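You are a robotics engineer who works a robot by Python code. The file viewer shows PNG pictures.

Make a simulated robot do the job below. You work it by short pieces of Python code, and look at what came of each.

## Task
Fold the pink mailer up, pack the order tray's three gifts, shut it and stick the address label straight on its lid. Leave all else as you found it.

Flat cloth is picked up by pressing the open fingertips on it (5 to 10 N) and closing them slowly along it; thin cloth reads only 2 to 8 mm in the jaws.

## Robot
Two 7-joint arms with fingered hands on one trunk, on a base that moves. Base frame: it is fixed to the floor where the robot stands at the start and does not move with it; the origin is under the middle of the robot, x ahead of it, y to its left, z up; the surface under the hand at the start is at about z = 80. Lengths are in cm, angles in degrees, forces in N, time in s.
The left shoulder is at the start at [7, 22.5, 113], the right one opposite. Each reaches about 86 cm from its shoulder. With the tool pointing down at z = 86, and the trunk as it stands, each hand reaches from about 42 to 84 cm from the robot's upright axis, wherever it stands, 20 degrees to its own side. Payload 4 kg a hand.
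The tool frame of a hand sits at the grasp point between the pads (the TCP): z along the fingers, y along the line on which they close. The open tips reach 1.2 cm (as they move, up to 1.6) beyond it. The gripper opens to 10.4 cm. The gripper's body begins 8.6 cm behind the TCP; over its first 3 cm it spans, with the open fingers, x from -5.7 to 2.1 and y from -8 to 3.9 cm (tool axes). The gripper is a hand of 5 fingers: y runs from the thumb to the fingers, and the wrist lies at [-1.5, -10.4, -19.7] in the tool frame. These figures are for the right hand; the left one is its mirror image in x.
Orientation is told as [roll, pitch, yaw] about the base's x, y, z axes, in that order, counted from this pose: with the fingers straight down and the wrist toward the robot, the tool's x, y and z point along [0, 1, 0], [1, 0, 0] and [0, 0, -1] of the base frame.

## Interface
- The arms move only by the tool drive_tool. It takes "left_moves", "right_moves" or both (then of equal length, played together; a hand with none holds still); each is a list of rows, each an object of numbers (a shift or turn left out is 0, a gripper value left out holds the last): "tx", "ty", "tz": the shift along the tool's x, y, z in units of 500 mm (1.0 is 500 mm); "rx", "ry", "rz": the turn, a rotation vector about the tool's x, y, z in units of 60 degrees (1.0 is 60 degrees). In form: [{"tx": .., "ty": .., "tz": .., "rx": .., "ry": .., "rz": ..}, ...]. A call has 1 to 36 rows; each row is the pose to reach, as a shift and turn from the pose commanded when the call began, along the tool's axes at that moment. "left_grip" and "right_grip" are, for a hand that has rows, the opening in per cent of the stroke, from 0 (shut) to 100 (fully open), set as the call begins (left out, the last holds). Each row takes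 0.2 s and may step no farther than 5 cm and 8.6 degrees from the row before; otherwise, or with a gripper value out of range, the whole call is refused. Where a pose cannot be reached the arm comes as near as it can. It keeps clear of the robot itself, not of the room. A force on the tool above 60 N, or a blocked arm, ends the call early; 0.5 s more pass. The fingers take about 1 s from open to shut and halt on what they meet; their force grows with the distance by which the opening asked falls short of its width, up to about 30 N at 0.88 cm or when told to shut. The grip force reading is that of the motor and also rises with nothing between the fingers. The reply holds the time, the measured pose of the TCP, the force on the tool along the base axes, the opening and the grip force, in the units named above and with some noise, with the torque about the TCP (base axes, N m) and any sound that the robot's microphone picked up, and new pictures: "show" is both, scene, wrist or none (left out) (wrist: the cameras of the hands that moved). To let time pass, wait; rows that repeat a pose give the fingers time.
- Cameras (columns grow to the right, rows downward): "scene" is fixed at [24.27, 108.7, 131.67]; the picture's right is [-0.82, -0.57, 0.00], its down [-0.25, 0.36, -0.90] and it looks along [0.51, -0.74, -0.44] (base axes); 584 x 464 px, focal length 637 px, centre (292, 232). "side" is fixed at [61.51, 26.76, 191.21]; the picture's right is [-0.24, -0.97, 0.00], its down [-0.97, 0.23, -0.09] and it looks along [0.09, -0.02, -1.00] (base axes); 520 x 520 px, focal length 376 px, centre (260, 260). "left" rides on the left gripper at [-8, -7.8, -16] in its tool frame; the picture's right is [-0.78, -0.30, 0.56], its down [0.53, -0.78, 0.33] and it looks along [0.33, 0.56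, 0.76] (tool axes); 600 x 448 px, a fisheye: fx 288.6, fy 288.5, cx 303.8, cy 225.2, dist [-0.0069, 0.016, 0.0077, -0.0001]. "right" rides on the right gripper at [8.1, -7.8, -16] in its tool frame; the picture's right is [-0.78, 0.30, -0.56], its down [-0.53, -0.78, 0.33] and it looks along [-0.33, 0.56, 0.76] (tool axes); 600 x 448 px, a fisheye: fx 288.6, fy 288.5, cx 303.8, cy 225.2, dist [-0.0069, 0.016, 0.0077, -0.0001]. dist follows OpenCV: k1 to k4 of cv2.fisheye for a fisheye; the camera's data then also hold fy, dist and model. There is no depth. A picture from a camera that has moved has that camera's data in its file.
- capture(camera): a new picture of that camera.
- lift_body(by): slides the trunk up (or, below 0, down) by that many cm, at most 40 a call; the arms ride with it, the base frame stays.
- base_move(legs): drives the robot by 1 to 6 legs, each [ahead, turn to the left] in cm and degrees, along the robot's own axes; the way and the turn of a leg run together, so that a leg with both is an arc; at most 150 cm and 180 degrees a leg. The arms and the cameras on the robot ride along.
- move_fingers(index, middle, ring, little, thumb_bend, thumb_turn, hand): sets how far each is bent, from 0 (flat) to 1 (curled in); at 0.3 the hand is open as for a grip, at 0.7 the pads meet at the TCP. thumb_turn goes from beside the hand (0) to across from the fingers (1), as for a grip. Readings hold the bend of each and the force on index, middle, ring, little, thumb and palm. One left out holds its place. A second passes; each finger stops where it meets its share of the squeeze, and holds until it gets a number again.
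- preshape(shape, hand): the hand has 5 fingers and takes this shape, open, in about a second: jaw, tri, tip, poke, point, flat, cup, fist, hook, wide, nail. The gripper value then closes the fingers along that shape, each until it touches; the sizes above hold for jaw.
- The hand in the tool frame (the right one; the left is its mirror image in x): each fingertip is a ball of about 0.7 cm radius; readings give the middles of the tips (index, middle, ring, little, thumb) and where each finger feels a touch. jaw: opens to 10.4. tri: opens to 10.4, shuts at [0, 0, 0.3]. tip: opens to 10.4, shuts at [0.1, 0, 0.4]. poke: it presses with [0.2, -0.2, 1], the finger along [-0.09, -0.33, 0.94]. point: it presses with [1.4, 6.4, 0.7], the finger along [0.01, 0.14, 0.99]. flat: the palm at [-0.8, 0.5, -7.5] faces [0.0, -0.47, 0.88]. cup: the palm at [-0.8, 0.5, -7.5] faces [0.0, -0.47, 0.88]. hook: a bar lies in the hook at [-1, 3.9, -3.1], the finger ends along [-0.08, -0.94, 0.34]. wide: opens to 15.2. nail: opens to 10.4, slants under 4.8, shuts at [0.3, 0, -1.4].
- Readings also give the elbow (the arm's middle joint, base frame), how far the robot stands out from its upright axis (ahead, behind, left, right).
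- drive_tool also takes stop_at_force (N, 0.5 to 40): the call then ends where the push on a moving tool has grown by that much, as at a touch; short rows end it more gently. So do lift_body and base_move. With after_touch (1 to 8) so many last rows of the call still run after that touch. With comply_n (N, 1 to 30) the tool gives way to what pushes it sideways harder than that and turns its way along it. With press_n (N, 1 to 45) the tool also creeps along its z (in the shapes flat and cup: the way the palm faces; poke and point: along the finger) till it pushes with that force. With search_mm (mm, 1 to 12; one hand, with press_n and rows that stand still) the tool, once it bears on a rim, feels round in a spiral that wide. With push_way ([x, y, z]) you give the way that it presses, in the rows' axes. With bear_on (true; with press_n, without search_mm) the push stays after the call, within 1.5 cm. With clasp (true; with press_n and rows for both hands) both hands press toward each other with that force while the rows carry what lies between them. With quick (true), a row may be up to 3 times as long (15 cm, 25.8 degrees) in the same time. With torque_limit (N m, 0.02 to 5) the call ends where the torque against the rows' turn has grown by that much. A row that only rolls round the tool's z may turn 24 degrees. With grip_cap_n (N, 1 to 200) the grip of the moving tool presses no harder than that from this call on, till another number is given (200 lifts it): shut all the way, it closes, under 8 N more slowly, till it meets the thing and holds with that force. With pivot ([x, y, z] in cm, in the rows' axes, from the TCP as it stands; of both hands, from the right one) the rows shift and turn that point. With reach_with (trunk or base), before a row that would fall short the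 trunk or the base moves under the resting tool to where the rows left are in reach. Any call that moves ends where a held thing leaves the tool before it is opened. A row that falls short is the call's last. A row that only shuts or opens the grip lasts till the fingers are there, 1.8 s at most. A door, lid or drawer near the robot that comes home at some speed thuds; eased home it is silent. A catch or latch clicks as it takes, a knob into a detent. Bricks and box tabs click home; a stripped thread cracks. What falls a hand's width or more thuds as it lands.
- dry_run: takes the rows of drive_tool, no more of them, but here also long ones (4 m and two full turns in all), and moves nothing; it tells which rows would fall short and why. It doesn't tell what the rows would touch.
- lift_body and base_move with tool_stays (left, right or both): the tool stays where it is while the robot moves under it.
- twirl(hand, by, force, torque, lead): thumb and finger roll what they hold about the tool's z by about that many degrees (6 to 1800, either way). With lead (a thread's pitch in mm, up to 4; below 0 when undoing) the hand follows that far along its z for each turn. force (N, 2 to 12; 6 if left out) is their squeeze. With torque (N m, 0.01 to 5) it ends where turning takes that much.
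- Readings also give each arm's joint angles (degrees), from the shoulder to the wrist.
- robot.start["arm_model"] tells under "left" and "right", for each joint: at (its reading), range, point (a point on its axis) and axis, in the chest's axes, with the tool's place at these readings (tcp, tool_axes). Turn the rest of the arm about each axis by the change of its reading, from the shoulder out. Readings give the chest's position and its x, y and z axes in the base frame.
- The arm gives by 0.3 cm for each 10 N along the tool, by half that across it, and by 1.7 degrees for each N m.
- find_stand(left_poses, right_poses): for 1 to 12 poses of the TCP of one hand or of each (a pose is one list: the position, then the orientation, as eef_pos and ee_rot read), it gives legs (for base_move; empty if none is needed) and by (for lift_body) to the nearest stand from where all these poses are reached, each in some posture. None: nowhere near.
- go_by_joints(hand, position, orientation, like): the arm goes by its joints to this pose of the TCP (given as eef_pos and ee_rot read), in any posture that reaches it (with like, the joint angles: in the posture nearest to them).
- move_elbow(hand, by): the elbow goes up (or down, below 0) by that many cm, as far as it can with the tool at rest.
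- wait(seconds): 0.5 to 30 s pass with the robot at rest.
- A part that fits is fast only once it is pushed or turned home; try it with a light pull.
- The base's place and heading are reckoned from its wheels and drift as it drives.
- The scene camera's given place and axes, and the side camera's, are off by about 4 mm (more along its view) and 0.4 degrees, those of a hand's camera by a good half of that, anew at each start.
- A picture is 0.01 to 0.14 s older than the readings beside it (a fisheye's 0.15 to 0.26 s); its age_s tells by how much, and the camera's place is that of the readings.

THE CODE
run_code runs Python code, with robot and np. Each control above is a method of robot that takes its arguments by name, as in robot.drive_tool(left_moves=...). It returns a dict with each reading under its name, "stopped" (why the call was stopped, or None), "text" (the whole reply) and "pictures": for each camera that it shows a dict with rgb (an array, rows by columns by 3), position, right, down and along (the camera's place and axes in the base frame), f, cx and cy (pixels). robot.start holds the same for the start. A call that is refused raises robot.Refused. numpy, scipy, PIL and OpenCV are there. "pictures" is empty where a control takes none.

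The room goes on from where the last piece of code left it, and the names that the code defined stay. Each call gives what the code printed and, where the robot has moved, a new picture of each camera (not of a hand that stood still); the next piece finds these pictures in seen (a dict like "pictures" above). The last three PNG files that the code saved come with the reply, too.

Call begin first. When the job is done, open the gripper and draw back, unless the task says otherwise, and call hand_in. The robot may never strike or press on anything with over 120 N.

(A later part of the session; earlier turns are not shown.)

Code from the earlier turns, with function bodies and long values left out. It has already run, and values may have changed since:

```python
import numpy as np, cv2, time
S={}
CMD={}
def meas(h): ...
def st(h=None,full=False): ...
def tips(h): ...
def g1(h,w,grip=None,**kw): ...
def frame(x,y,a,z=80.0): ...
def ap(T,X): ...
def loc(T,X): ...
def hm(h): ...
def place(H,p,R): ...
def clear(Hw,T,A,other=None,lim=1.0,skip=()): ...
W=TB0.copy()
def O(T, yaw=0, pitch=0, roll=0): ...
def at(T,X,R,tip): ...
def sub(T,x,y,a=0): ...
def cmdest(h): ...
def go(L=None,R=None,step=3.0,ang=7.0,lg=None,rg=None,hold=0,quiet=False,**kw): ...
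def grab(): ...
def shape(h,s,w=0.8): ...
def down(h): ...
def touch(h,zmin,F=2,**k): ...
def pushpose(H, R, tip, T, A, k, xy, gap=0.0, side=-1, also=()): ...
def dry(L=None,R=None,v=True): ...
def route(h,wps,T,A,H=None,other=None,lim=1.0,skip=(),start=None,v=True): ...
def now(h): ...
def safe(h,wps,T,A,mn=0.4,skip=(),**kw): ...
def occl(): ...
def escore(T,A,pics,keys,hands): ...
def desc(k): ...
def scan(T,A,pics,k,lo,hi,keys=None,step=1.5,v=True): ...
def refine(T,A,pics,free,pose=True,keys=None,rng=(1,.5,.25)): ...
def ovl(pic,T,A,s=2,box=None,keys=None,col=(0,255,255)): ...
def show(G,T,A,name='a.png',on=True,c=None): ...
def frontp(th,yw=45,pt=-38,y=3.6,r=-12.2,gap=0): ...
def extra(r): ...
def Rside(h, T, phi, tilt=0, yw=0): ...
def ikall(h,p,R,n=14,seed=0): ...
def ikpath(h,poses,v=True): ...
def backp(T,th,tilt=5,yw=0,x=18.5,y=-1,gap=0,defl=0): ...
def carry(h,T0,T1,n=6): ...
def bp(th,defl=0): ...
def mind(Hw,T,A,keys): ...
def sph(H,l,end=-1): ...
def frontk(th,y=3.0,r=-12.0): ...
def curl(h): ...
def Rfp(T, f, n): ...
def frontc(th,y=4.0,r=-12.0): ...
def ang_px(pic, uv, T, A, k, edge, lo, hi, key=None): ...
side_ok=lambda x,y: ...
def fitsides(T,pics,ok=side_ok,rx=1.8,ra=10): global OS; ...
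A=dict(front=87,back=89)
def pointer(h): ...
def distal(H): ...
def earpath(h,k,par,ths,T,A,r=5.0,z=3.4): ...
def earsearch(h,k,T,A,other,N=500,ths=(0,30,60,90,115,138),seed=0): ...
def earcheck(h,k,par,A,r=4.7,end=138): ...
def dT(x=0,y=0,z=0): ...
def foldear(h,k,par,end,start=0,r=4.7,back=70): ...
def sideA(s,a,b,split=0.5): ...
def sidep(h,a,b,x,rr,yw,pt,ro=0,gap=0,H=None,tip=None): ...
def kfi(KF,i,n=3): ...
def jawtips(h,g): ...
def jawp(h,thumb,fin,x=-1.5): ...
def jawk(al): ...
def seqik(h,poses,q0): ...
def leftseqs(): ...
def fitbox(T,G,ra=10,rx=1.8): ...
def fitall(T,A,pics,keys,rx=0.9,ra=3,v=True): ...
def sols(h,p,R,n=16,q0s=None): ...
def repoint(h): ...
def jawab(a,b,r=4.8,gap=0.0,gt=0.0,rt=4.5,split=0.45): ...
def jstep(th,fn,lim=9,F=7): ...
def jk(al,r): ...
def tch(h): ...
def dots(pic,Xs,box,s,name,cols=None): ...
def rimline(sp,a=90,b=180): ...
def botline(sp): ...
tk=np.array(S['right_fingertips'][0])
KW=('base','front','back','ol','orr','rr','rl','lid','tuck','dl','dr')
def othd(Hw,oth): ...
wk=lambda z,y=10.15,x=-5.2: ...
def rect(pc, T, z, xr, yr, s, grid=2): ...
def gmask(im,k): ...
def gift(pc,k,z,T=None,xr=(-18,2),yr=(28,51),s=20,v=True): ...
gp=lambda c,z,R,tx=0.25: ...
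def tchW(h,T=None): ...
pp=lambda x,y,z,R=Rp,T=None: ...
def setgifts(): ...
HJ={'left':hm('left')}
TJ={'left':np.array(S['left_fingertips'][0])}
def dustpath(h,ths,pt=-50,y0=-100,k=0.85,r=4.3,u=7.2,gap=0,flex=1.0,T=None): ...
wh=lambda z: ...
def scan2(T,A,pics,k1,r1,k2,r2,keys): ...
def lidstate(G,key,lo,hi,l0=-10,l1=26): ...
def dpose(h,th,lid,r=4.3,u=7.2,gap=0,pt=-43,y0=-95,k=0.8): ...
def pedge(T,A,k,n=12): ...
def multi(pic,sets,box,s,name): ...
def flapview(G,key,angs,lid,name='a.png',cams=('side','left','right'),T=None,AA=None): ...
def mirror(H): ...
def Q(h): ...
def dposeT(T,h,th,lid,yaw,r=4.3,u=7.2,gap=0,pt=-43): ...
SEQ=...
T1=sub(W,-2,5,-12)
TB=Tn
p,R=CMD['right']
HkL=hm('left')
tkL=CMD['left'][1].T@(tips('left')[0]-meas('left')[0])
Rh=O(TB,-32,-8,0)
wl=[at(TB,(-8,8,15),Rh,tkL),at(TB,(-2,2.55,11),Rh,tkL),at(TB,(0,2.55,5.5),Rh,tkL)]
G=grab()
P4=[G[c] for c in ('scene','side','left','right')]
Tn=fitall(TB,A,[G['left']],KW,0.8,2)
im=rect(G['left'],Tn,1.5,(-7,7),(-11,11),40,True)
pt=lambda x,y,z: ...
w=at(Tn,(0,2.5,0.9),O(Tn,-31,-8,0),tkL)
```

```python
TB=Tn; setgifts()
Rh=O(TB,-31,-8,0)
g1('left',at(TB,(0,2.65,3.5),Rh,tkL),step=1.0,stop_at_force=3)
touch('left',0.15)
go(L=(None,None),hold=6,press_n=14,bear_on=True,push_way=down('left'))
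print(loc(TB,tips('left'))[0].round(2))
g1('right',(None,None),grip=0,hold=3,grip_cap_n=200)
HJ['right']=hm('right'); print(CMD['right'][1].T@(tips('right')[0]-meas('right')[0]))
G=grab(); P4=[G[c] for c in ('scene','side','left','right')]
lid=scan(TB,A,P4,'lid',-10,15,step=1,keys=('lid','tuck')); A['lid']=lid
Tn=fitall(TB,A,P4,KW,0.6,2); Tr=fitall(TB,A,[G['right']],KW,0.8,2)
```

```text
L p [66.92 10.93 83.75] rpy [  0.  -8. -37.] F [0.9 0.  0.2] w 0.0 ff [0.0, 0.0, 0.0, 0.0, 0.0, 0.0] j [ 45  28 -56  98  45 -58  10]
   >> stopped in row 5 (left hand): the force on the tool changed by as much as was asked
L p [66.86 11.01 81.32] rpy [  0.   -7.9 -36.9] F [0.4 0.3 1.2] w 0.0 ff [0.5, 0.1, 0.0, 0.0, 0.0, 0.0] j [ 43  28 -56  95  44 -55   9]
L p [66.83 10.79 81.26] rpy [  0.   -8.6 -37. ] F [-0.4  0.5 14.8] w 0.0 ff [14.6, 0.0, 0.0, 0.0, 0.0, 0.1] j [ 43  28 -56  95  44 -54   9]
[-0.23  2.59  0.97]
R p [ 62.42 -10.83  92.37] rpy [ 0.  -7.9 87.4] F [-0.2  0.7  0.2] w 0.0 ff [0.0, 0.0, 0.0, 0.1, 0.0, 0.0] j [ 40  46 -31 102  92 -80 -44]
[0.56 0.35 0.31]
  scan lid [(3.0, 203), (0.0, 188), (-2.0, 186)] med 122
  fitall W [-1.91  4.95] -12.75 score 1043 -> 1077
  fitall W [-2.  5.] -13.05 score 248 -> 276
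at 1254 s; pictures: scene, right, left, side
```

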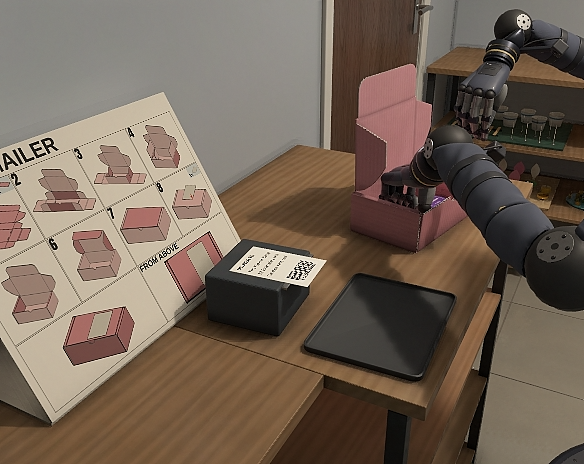

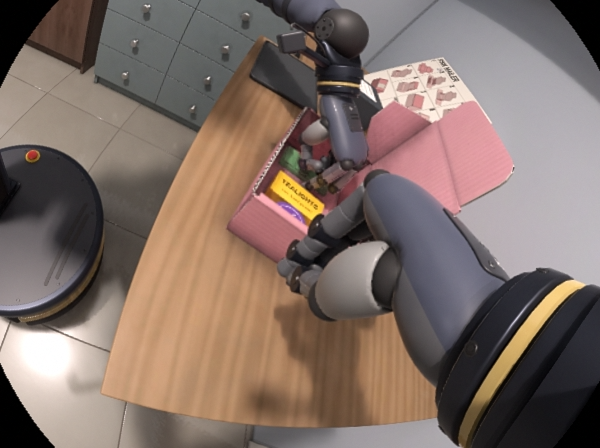

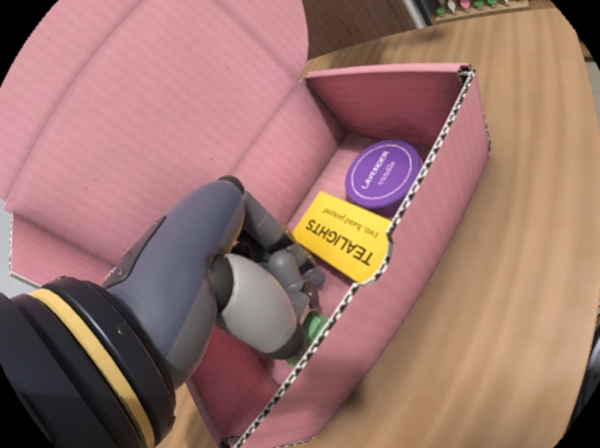

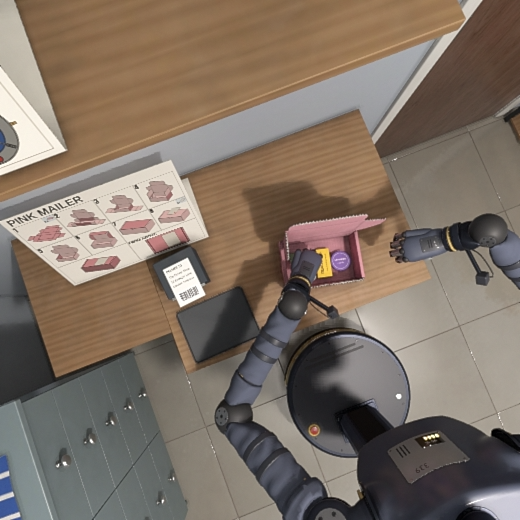

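```python
TB=Tn; setgifts(); A['lid']=1; A['dr']=0
for s in SEQ:
    w=dposeT(TB,'right',*s); print(s,[c for c in clear(place(HJ['right'],*w),TB,{**A,'dr':s[0],'lid':s[1]},other=now('left'),lim=6) if c[1]!='dr'][:3], [c for c in clear(place(HJ['right'],*w),TB,{**A,'dr':s[0],'lid':s[1]},other=now('left'),lim=12) if 'other' in c[1]][:1])
w0=dposeT(TB,'right',0,1,-95,gap=1.2)
wps=[(w0[0]+TB[:3,:3]@np.array([-3,-8,0.]),w0[1]),(w0[0]+TB[:3,:3]@np.array([0.5,-6,0.]),w0[1]),w0]
safe('right',wps,TB,A,step=2,ang=5)
G=grab(); show(G,TB,A,'a.png')
```

```text
(0, 0, -95) [(3.8, 'lid', 'ix3'), (3.85, 'lid', 'mi2'), (4.34, 'lid', 'th3')] []
(15, 7, -95) [(3.36, 'lid', 'mi2'), (3.71, 'lid', 'ix3'), (4.04, 'lid', 'th3')] []
(35, 13, -95) [(2.71, 'lid', 'mi2'), (3.35, 'lid', 'ri3'), (3.65, 'lid', 'ix3')] []
(50, 15, -91) [(2.29, 'lid', 'mi2'), (2.71, 'lid', 'ri3'), (3.47, 'lid', 'ix2')] [(13.68, 'other:ix1', 'ix3')]
(62, 12, -81) [(2.21, 'lid', 'mi2'), (2.53, 'lid', 'ri2'), (3.29, 'tuck', 'mi1')] [(13.05, 'other:ix1', 'ix3')]
(72, 10, -73) [(2.16, 'lid', 'mi2'), (2.36, 'lid', 'ri2'), (3.13, 'tuck', 'mi1')] [(12.44, 'other:ix1', 'ix3')]
(82, 7, -65) [(2.16, 'lid', 'mi2'), (2.23, 'lid', 'ri2'), (3.06, 'tuck', 'mi1')] [(11.86, 'other:ix1', 'ix3')]
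(95, 4, -57) [(1.97, 'lid', 'ri2'), (2.13, 'lid', 'mi2'), (2.95, 'tuck', 'mi1')] [(11.06, 'other:ix1', 'ix3')]
(108, 2, -52) [(1.55, 'lid', 'ri3'), (2.05, 'lid', 'mi2'), (2.47, 'lid', 'li3')] [(10.27, 'other:ix1', 'ix3')]
(119, 1, -48) [(1.18, 'lid', 'ri2'), (1.93, 'lid', 'mi2'), (1.96, 'lid', 'li3')] [(9.66, 'other:ix1', 'ix3')]
(130, 1, -42) [(1.01, 'lid', 'ri2'), (1.72, 'lid', 'li3'), (1.75, 'lid', 'mi2')] [(9.16, 'other:ix1', 'ix3')]
  route r {}
R p [75.29 -7.33 94.35] rpy [ -0.2 -42.9  90.1] F [ 0.1 -0.5  0.1] w 0.0 ff [0.0, 0.1, 0.0, 0.1, 0.0, 0.0] j [ 49  26 -20  55 111 -84 -80]
at 1259 s; pictures: scene, right, side, a.png
```

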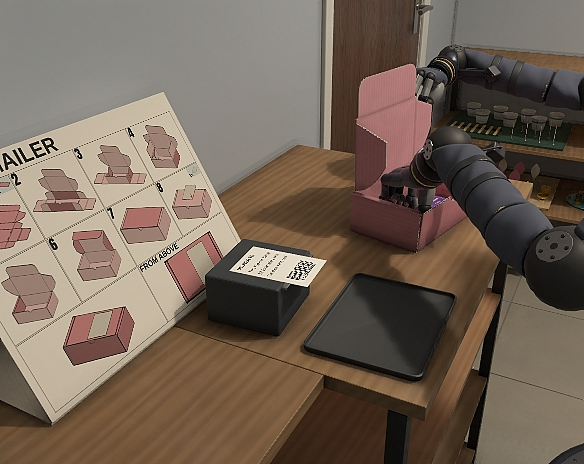

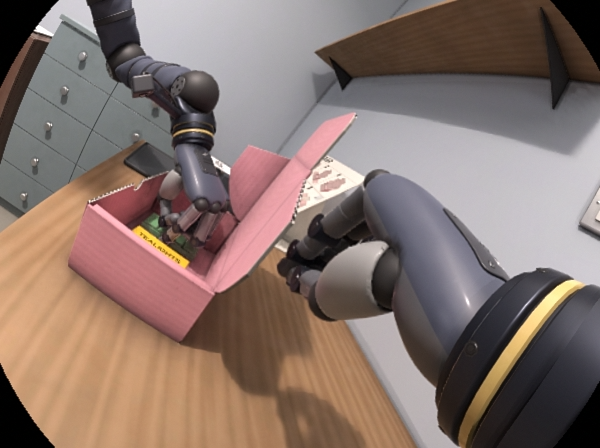

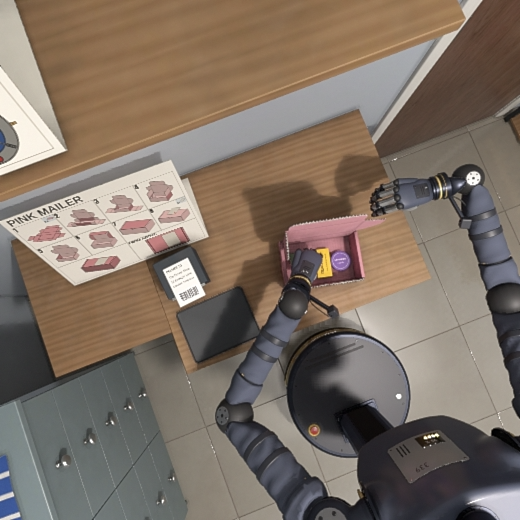

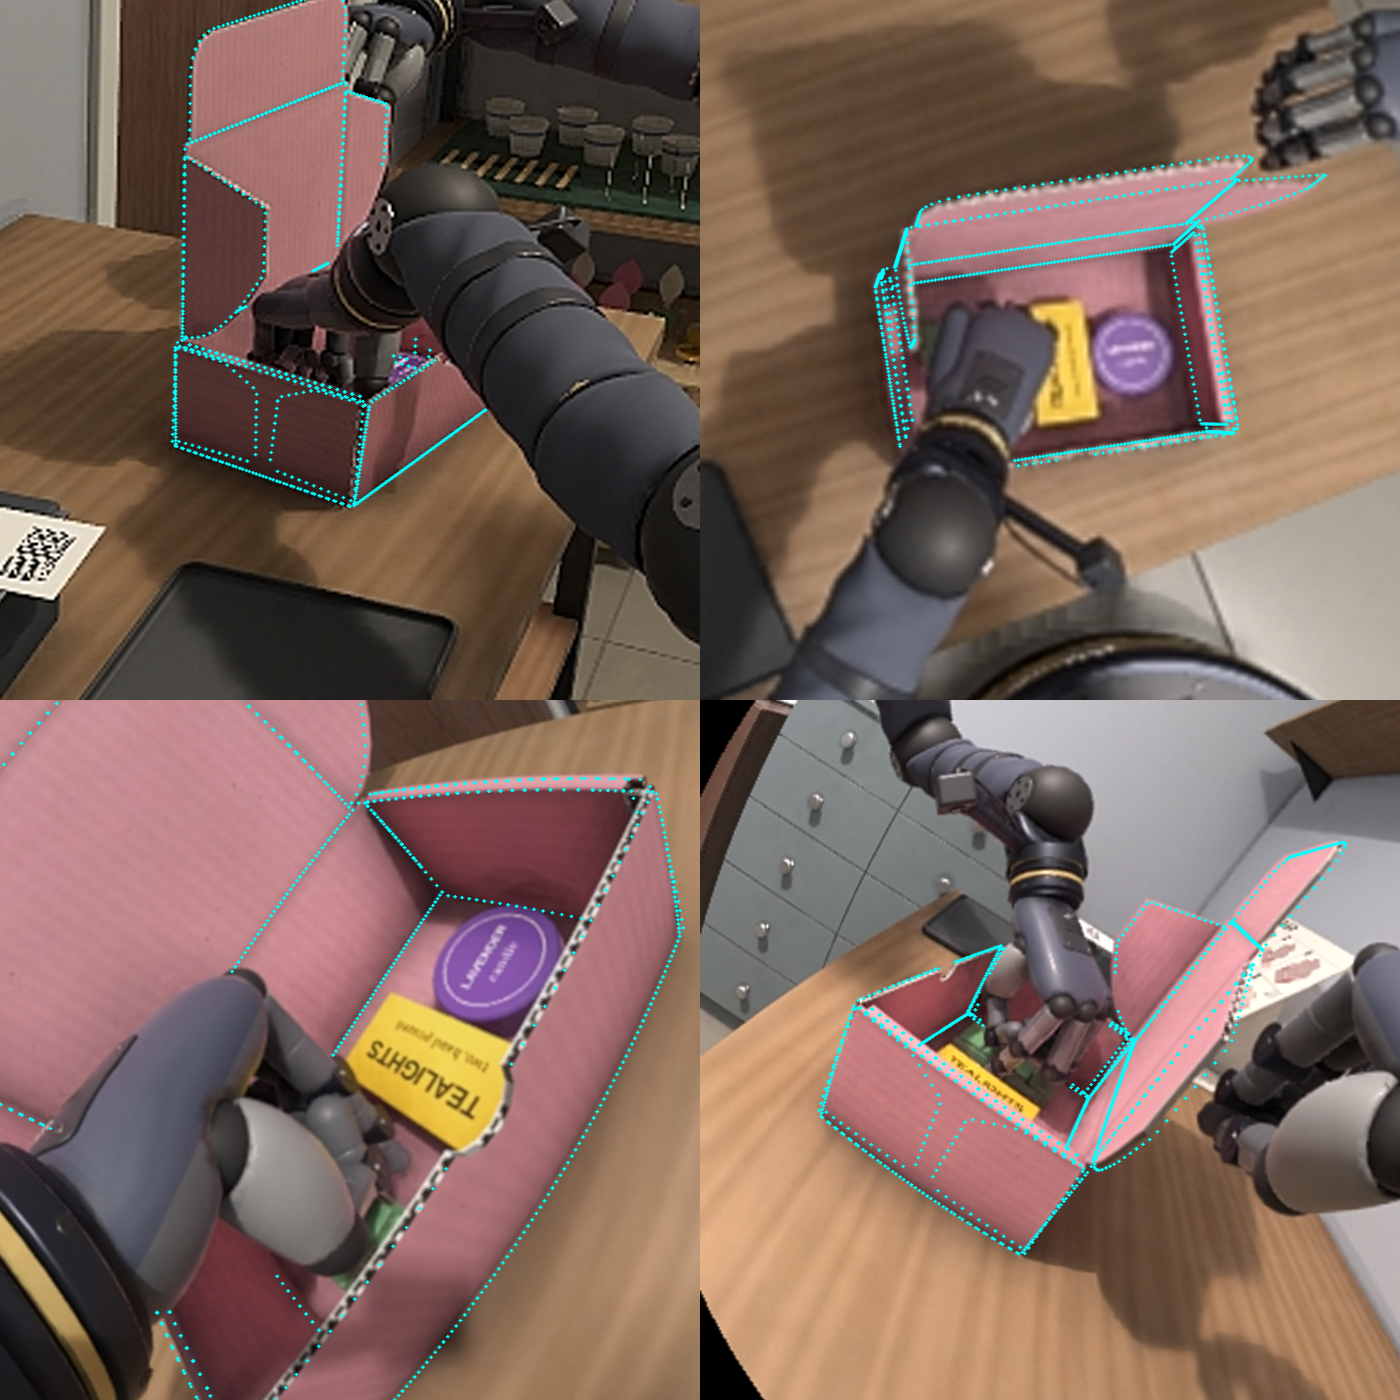

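```python
print([c for c in clear(now('left'),TB,{**A,'lid':18,'dr':50},lim=2.5) if c[1] in ('lid','dl','tuck','dr')])
SEQ=[(0,1,-95),(15,8,-95),(35,14,-95),(50,16,-91),(62,13,-81),(72,11,-73),(82,8,-65),(95,5,-57),(108,3,-52),(119,2,-48),(130,1,-42)]
wps=[dposeT(TB,'right',*s) for s in SEQ[:4]]
if dry(R=wps): g1('right',wps,step=0.6,ang=3,hold=2,stop_at_force=8)
st('left')
G=grab(); AA=lidstate(G,'dr',20,70); show(G,TB,AA,'a.png')
```

```text
[(0.72, 'dl', 'palm'), (1.91, 'dl', 'wrist'), (2.13, 'lid', 'li1'), (2.47, 'lid', 'ri1')]
  dry: every row is in reach
R p [68.69 -5.71 93.72] rpy [ -0.2 -43.3  86. ] F [ 3.3 -0.2 -0.5] w 0.0 ff [0.0, 0.0, 0.0, 0.0, 0.1, 0.0] j [ 33  32 -18  82 112 -71 -70]
L p [66.97 10.76 81.05] rpy [  0.   -8.4 -36.9] F [-0.3 -1.3 14.2] w 0.0 ff [14.3, 0.0, 0.1, 0.0, 0.0, 0.1] j [ 43  28 -56  95  44 -54   9]
  scan lid [(20.0, 245), (12.0, 138), (26.0, 128)] med 105
  scan dr [(54.0, 66), (61.0, 59), (68.0, 54)] med 46
at 1262 s; pictures: scene, right, side, a.png
```

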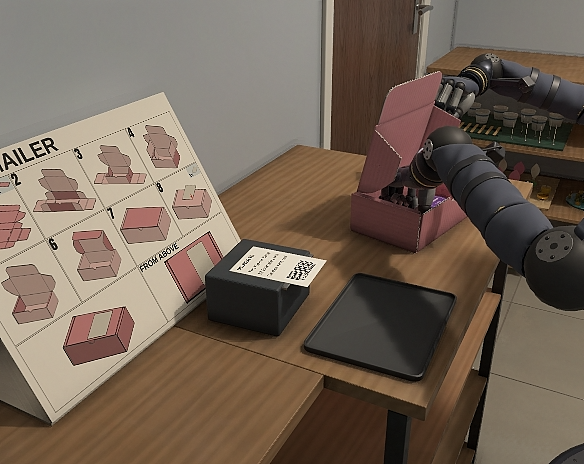

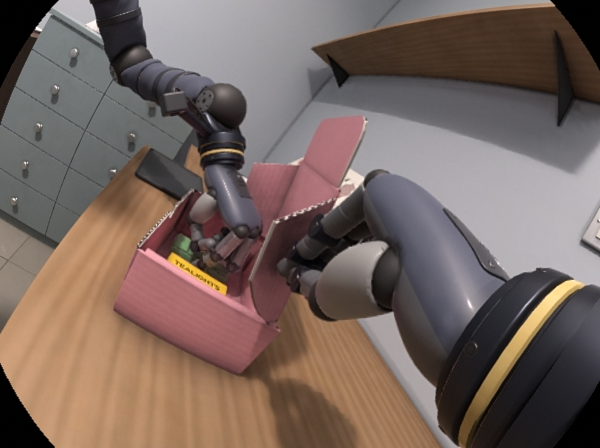

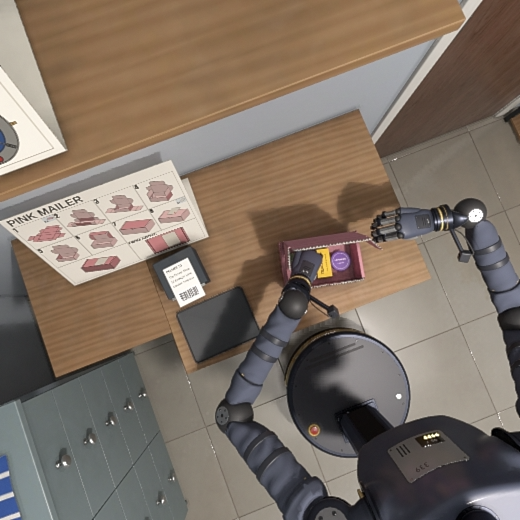

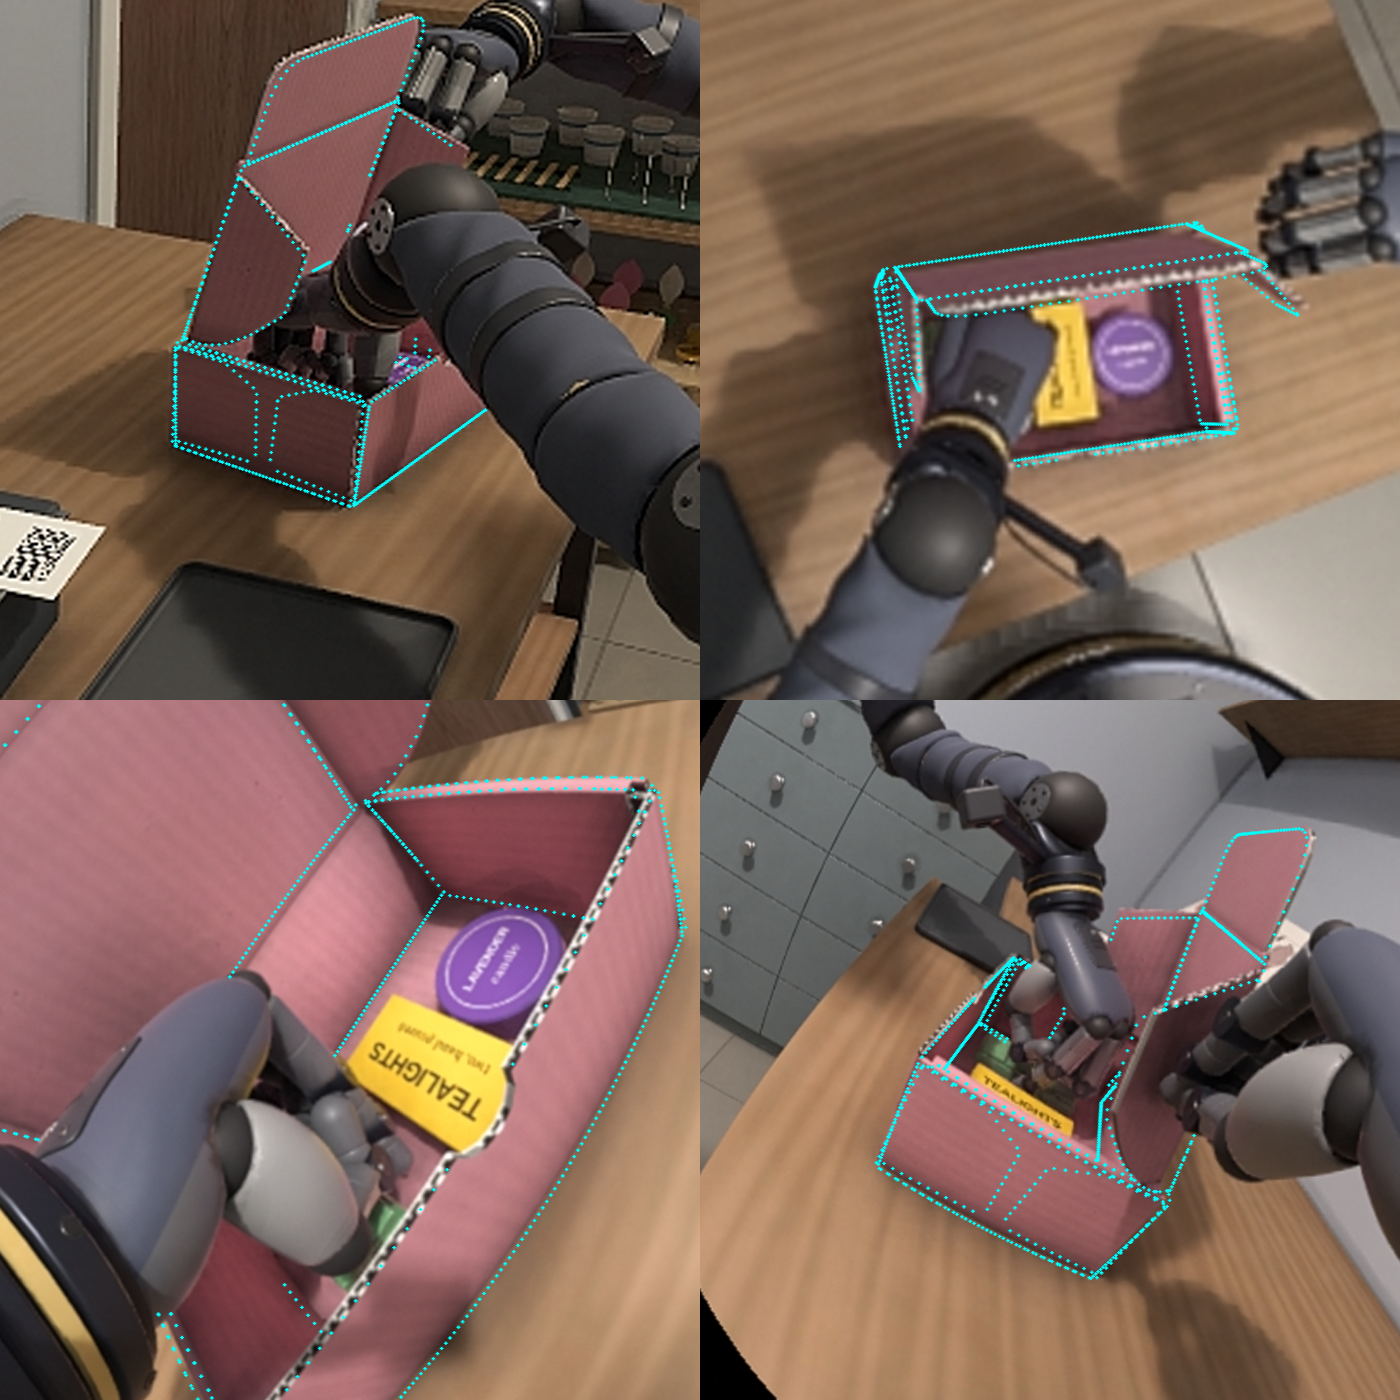

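```python
wps=[dposeT(TB,'right',*s) for s in SEQ[4:6]]
if dry(R=wps): g1('right',wps,step=0.5,ang=3,hold=1,stop_at_force=7)
if not S['stopped']:
    wps=[dposeT(TB,'right',*s) for s in SEQ[6:8]]
    if dry(R=wps): g1('right',wps,step=0.5,ang=3,hold=2,stop_at_force=7)
st('left')
G=grab(); AA=lidstate(G,'dr',70,110); show(G,TB,AA,'a.png')
```

```text
dry: every row is in reach
R p [68.07 -4.44 93.69] rpy [  0.3 -43.2  68. ] F [-0.5 -2.   0.5] w 0.0 ff [0.0, 0.0, 0.0, 0.0, 0.1, 0.0] j [ 22  36 -18 100  99 -48 -53]
  dry: every row is in reach
R p [68.26 -2.94 94.15] rpy [  0.1 -42.7  52. ] F [ 0.3 -1.5  0.1] w 0.0 ff [0.0, 0.0, 0.0, 0.1, 0.0, 0.1] j [ 17  35 -20 112  65 -35 -22]
L p [66.95 10.66 81.09] rpy [  0.   -8.4 -36.9] F [-0.1 -1.  13.5] w 0.0 ff [13.8, 0.0, 0.1, 0.0, 0.0, 0.1] j [ 43  28 -56  95  44 -54   9]
  scan lid [(8.0, 277), (2.0, 169), (23.0, 81)] med 98
  scan dr [(104.0, 60), (100.0, 57), (110.0, 52)] med 48
at 1266 s; pictures: scene, right, side, a.png
```

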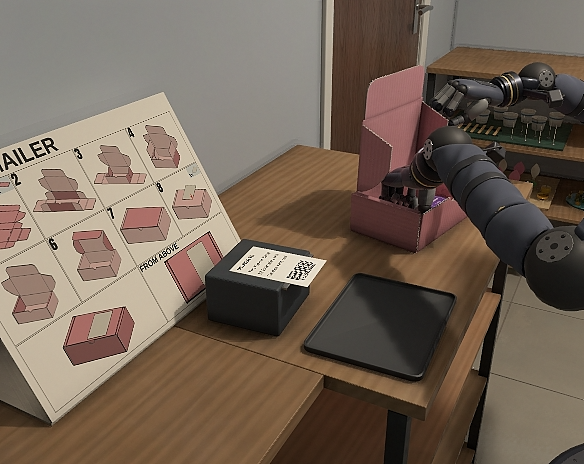

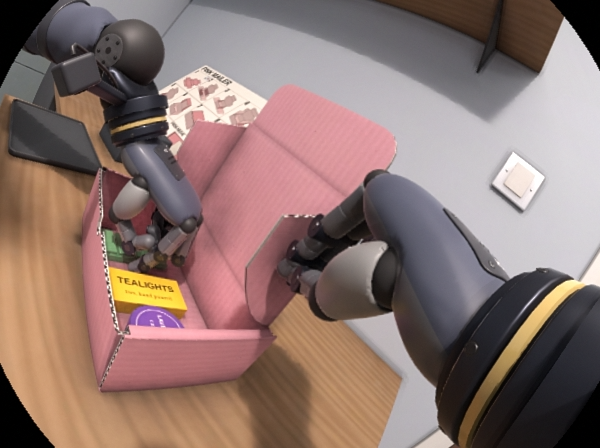

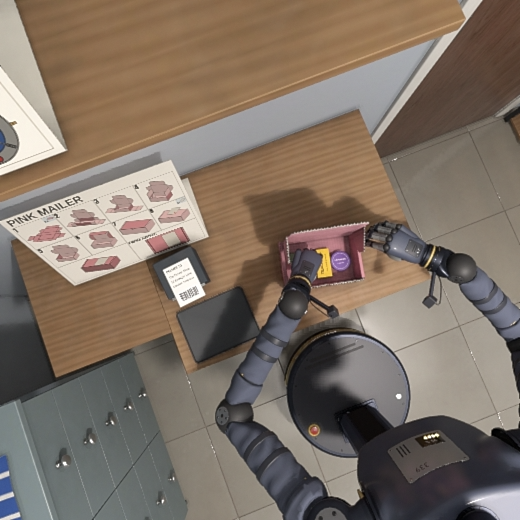

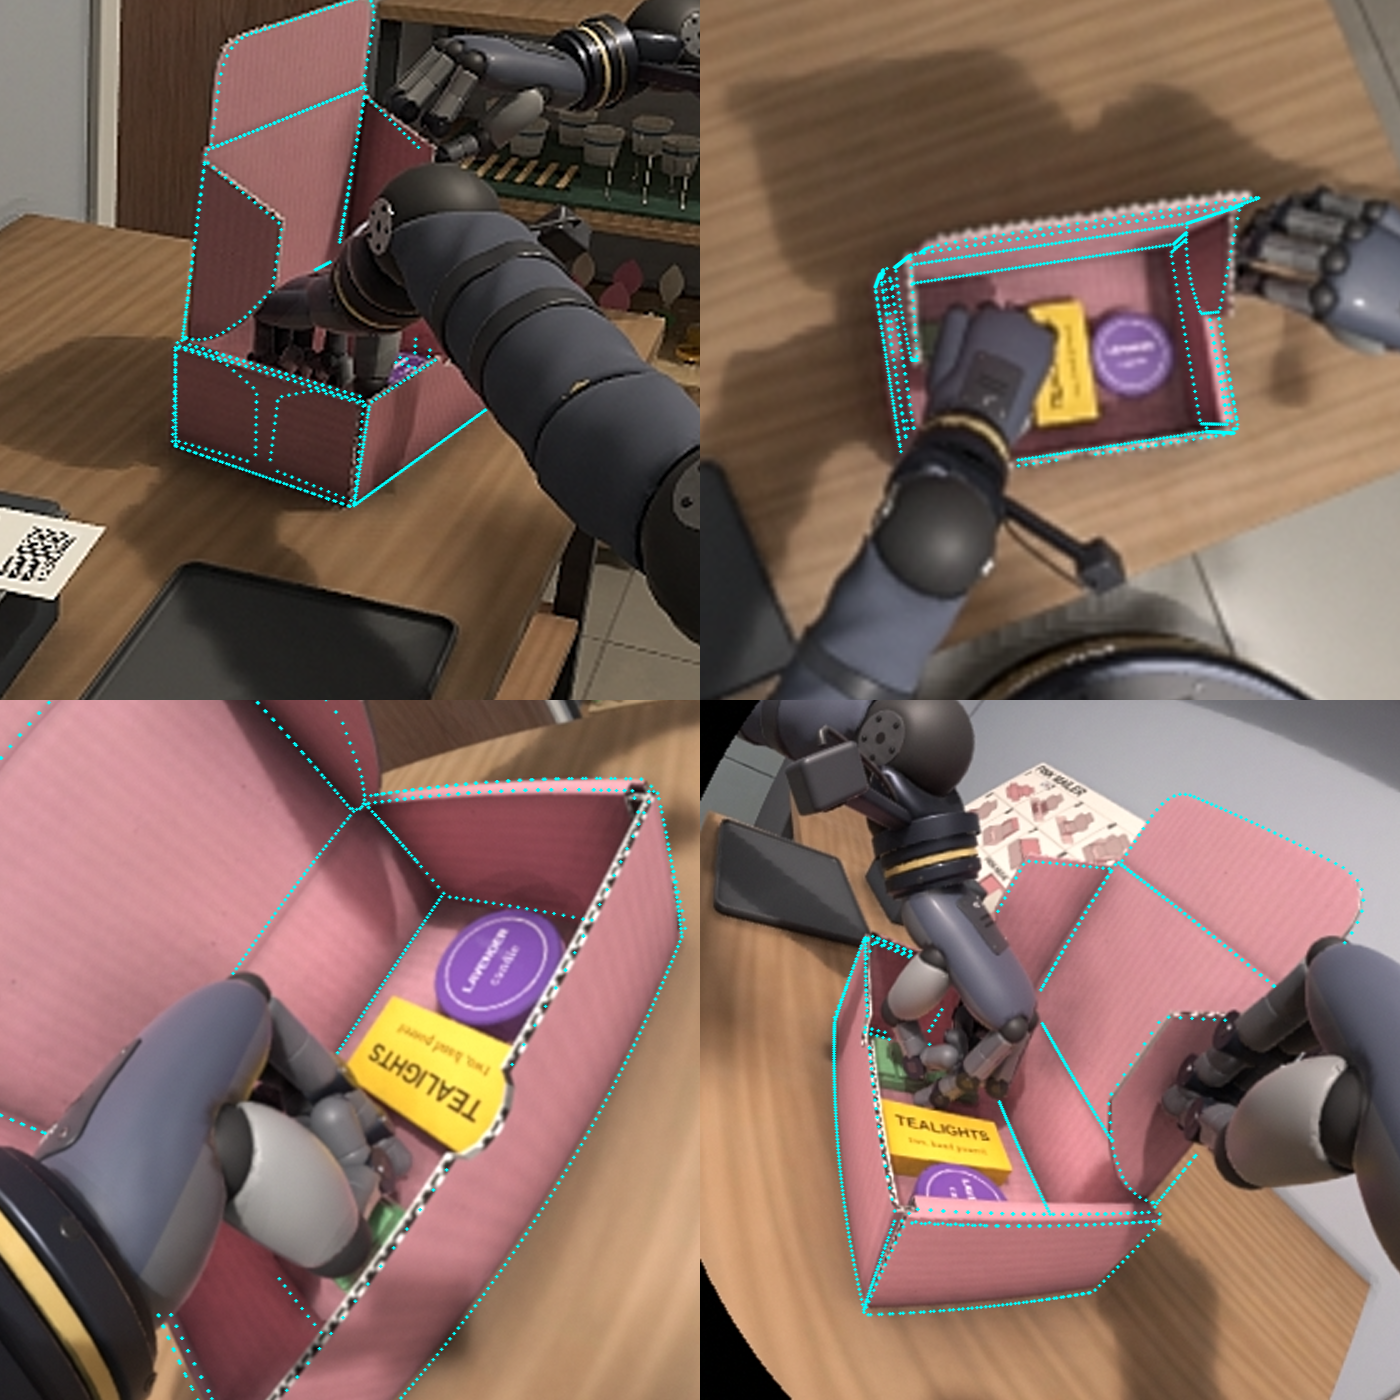

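```python
wps=[dposeT(TB,'right',*s) for s in [(108,5,-52),(119,3,-48),(128,2,-42)]]
if dry(R=wps): g1('right',wps,step=0.5,ang=3,hold=2,stop_at_force=8)
st('left')
G=grab(); P4=[G[c] for c in ('scene','side','left','right')]
lid=scan(TB,A,P4,'lid',-10,15,step=1,keys=('lid','tuck'))
Tn=fitall(TB,{**A,'lid':lid,'dr':125},P4,KW,0.6,2)
flapview(G,'dr',(120,128,136),lid,'b.png',T=Tn,cams=('side','scene','right'))
```

```text
dry: every row is in reach
R p [69.06 -0.64 94.52] rpy [ -0.1 -43.2  36.7] F [-1.2 -3.1 -0.6] w 0.0 ff [0.1, 1.6, 0.1, 0.0, 0.1, 0.1] j [ 12  17 -16 118  28 -44  -3]
L p [66.94 10.67 81.12] rpy [  0.1  -8.4 -36.9] F [-0.9  0.2 14.4] w 0.0 ff [14.4, 0.1, 0.1, 0.1, 0.0, 0.0] j [ 43  28 -56  95  44 -54   9]
  scan lid [(1.0, 211)] med 125
  fitall W [-1.88  5.13] -12.0 score 1058 -> 1146
at 1268 s; pictures: scene, right, side, b.png
```

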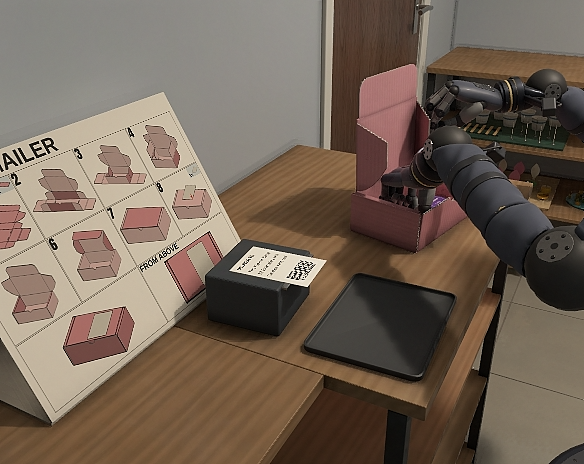

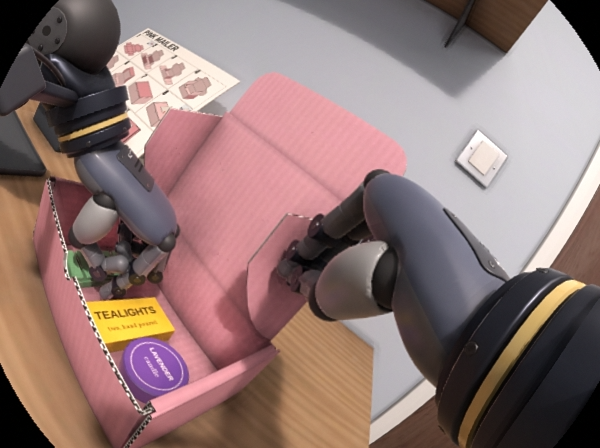

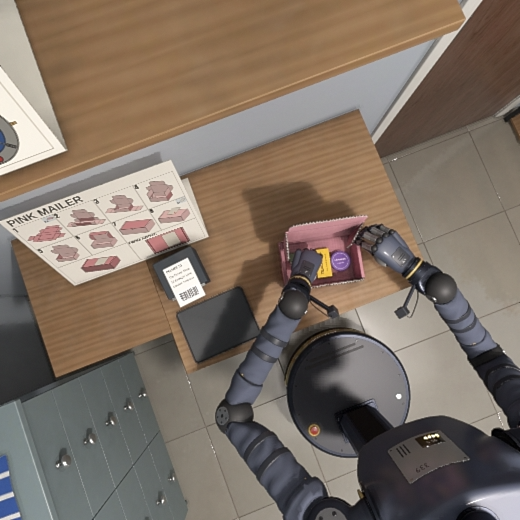

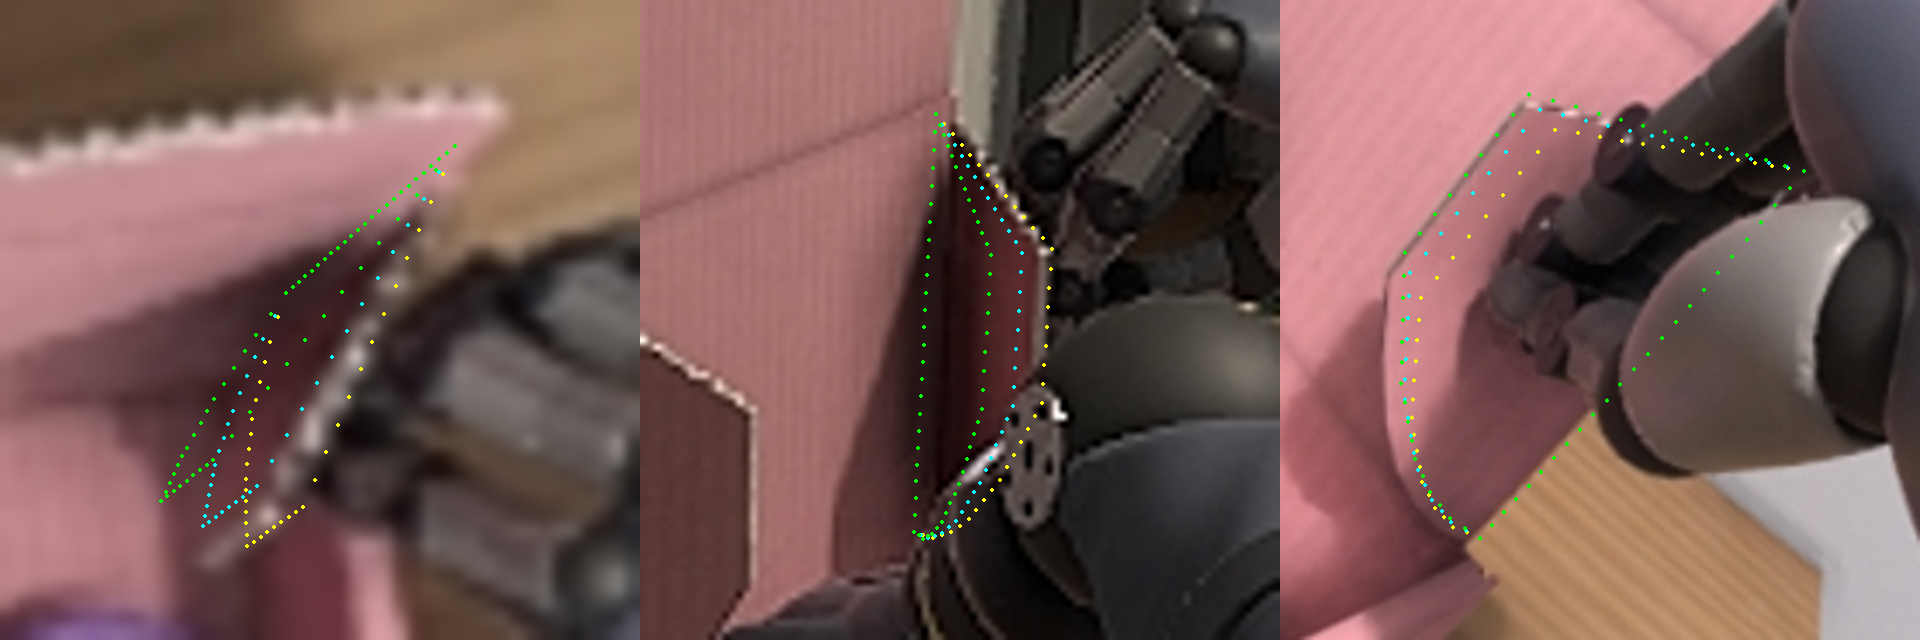

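```python
TB=Tn; setgifts()
wps=[dposeT(TB,'right',116,1,-44),dposeT(TB,'right',102,1,-46),dposeT(TB,'right',90,1,-48,gap=0.5),dposeT(TB,'right',80,1,-50,gap=2.0)]
g1('right',wps,step=0.8,ang=3,hold=2)
G=grab(); P4=[G[c] for c in ('scene','side','left','right')]
lid=scan(TB,A,P4,'lid',-10,15,step=1,keys=('lid','tuck'))
Tn=fitall(TB,{**A,'lid':lid,'dr':85},P4,KW,0.6,2)
flapview(G,'dr',(78,86,94),lid,'b.png',T=Tn,cams=('side','left','right'))
```

```text
R p [69.19 -5.82 94.73] rpy [ -0.1 -43.2  45.7] F [-0.5 -0.2 -1. ] w 0.0 ff [0.0, 0.0, 0.0, 0.1, 0.0, 0.1] j [ 14  36 -16 115  57 -34 -14]
  scan lid [(3.0, 280), (11.0, 118)] med 144
  fitall W [-1.84  5.08] -12.6 score 1274 -> 1311
at 1270 s; pictures: scene, right, side, b.png
```

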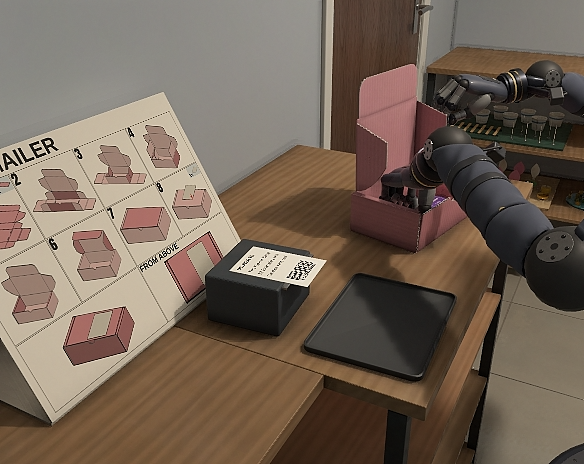

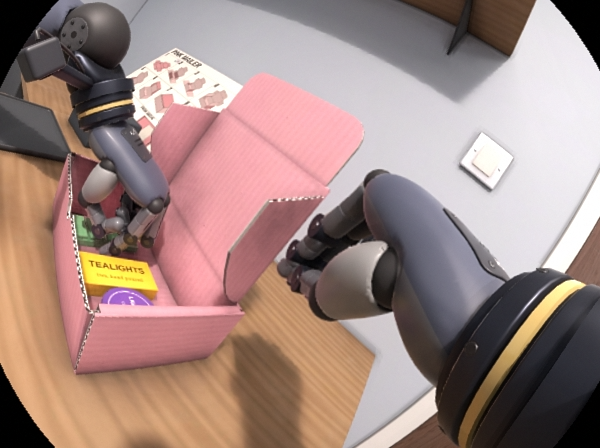

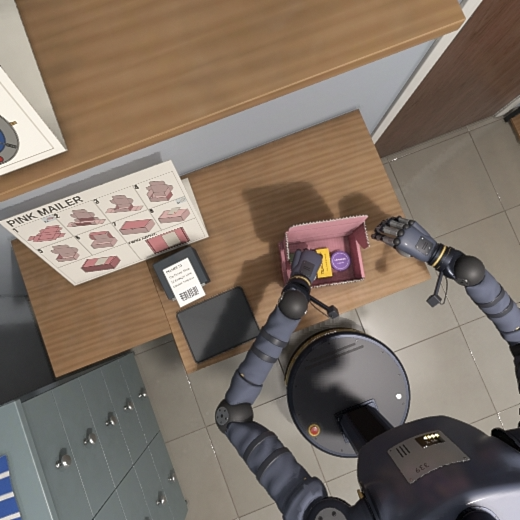

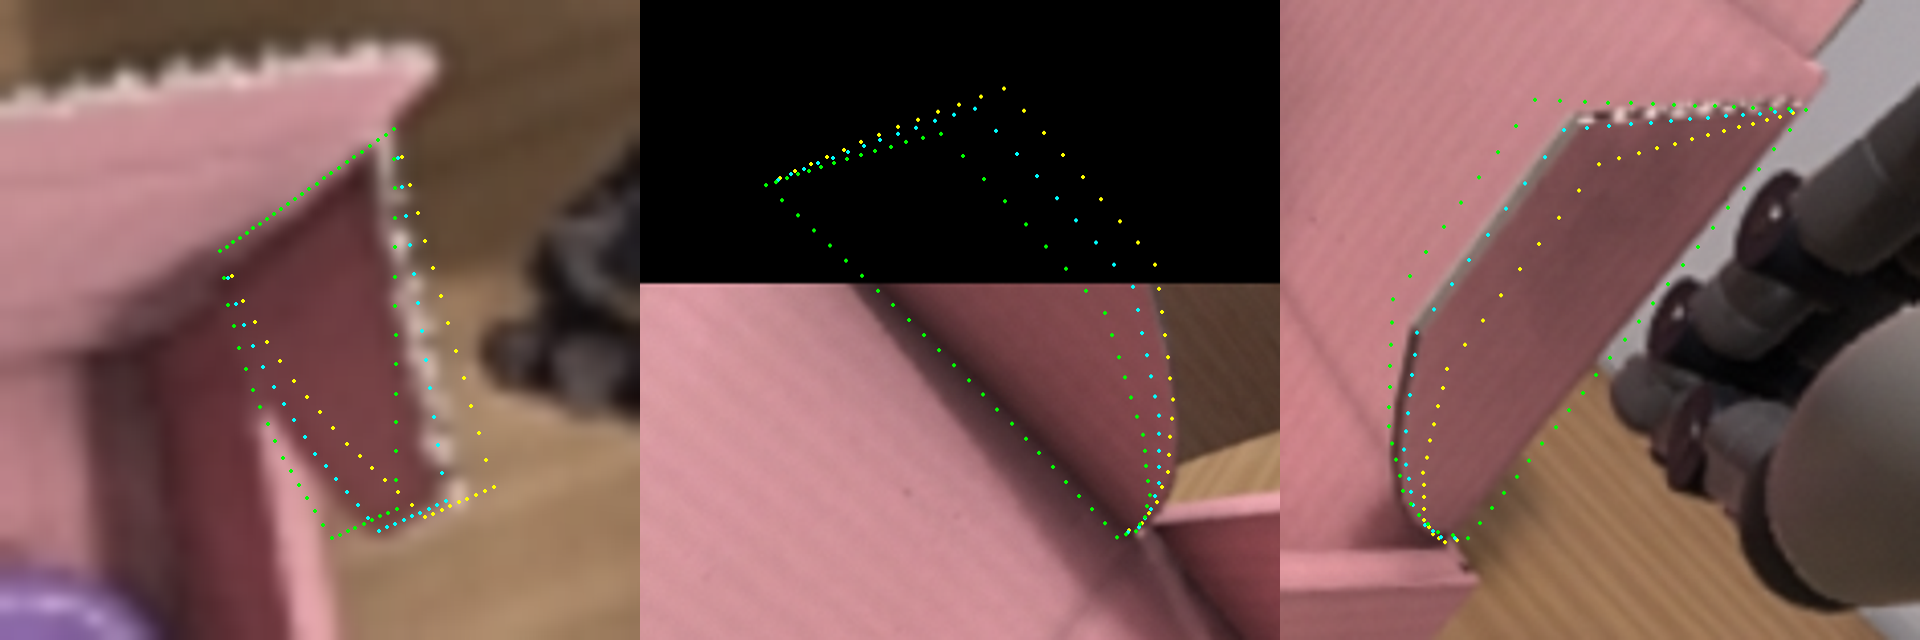

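```python
TB=Tn; setgifts(); A['lid']=3; A['dr']=85
CMD['left']=cmdest('left'); p,R=CMD['left']
wl=[(p+[0,0,3.],R),(p+TB[:3,:3]@np.array([-1.5,0,8.5]),R),(p+TB[:3,:3]@np.array([-12,5,13.]),R),(p+TB[:3,:3]@np.array([-16,14,13.]),O(TB,-45,-20,0))]
print(route('left',wl,TB,A,other=now('right'),lim=1.5))
def lpose(T,h,H,tip,lid,R,u=11,y=-5,gap=0,tuck=0):
    AA={**A,'lid':lid,'tuck':tuck}
    return pushpose(H,R,tip,T,AA,'lid',(13.8+u,y),gap,also=('tuck',))
LS=[(3,100,-35),(20,97,-33),(40,92,-30),(60,85,-27),(80,78,-24),(93,72,-22)]
ps=[]
for lid,yaw,pt in LS:
    w=lpose(TB,'right',HJ['right'],TJ['right'],lid,O(TB,yaw,pt,0)); ps.append(w)
    print(lid,loc(TB,w[0]).round(1),clear(place(HJ['right'],*w),TB,{**A,'lid':lid},lim=1.0)[:5])
print(seqik('right',ps,Q('right')))
```

```text
route l {'tea': (0.62, 'ix3', 0), 'wax': (0.83, 'ix3', 0), 'base': (0.94, 'ix3', 0), 'table': (1.09, 'ix3', 0)}
{'tea': (0.62, 'ix3', 0), 'wax': (0.83, 'ix3', 0), 'base': (0.94, 'ix3', 0), 'table': (1.09, 'ix3', 0)}
3 [ 8.6 -5.5 18.3] [(0.0, 'tuck', 'ix1'), (0.05, 'lid', 'ix3'), (0.32, 'tuck', 'palm'), (0.89, 'lid', 'th3')]
20 [ 5.2 -5.5 18. ] [(0.0, 'lid', 'ix3'), (0.41, 'tuck', 'ix3'), (0.72, 'lid', 'th3')]
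40 [ 1.6 -5.6 16.5] [(0.0, 'lid', 'ix3'), (0.62, 'lid', 'th3'), (0.92, 'tuck', 'ix3')]
60 [-1.2 -5.6 13.9] [(0.0, 'lid', 'ix3'), (0.46, 'lid', 'th3'), (0.77, 'lid', 'mi3')]
80 [-3.  -5.7 10.5] [(0.0, 'lid', 'ix3'), (0.26, 'lid', 'mi3'), (0.28, 'lid', 'th3'), (0.99, 'lid', 'ri3')]
93 [-3.5 -5.7  8.2] [(0.0, 'lid', 'mi3'), (0.07, 'lid', 'ix3'), (0.23, 'lid', 'th3'), (0.34, 'lid', 'ri3')]
(np.float64(0.0), np.float64(0.0), array([ 86,  36, 128,  34,  72,  27, 103]), array([[-24., -25.,  20.],
       [-27., -26.,  17.],
       [-30., -27.,  14.],
       [-33., -28.,  11.],
       [-37., -28.,   9.],
       [-39., -27.,   8.]]), array([[ 55.,  13., -16.,  57.,  92., -88., -69.],
       [ 47.,  15., -16.,  73.,  89., -85., -59.],
       [ 39.,  17., -17.,  88.,  83., -80., -49.],
       [ 31.,  19., -17., 100.,  74., -76., -41.],
       [ 25.,  19., -18., 107.,  64., -72., -34.],
       [ 20.,  18., -19., 110.,  56., -69., -29.]]))
at 1270 s; pictures: none, as the robot has not moved
```

```python
g1('left',wl[0],step=1.0); g1('left',wl[1:],step=2.0,ang=5)
LS=[(3,104,-38),(20,99,-35),(40,93,-31),(60,86,-27),(80,79,-24),(93,73,-22)]
w0=lpose(TB,'right',HJ['right'],TJ['right'],3,O(TB,104,-38,0),gap=1.0)
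p,R=CMD['right']; B=TB[:3,:3]
wr=[(ap(TB,[6,-19,17]),O(TB,75,-40,0)),(ap(TB,[10.5,-15,18.3]),O(TB,100,-38,0)),(w0[0]+B@[0.7,-3,0],w0[1]),w0]
safe('right',wr,TB,A,step=2,ang=5)
G=grab(); P4=[G[c] for c in ('scene','side','left','right')]
lid=scan(TB,A,P4,'lid',-10,15,step=1,keys=('lid','tuck'))
Tn=fitall(TB,{**A,'lid':lid},P4,KW,0.6,2); show(G,Tn,{**A,'lid':lid},'a.png')
```

```text
!! off left 0.72 0.5
L p [66.91 10.95 83.01] rpy [  0.   -7.9 -37. ] F [-0.2  0.7 -0.1] w 0.0 ff [0.1, 0.0, 0.0, 0.1, 0.1, 0.0] j [ 45  28 -56  97  45 -57  10]
L p [52.23 25.94 93.66] rpy [  0.1 -20.  -49.6] F [-0.3  0.2 -0.3] w 0.0 ff [0.1, 0.0, 0.0, 0.0, 0.0, 0.0] j [ 25  75 -34 126  94 -36 -24]
  route r {'tuck': (0.97, 'ix2', 3), 'lid': (0.99, 'ix2', 3)}
R p [75.79  2.22 98.01] rpy [  0.4 -37.8  99.2] F [-0.2 -0.1  0.3] w 0.0 ff [0.0, 0.1, 0.1, 0.1, 0.1, 0.0] j [ 62  17 -32  45 110 -86 -78]
  scan lid [(3.0, 258), (13.0, 130), (10.0, 126)] med 136
  fitall W [-2.03  5.07] -12.75 score 1294 -> 1335
at 1279 s; pictures: scene, right, left, side, a.png
```

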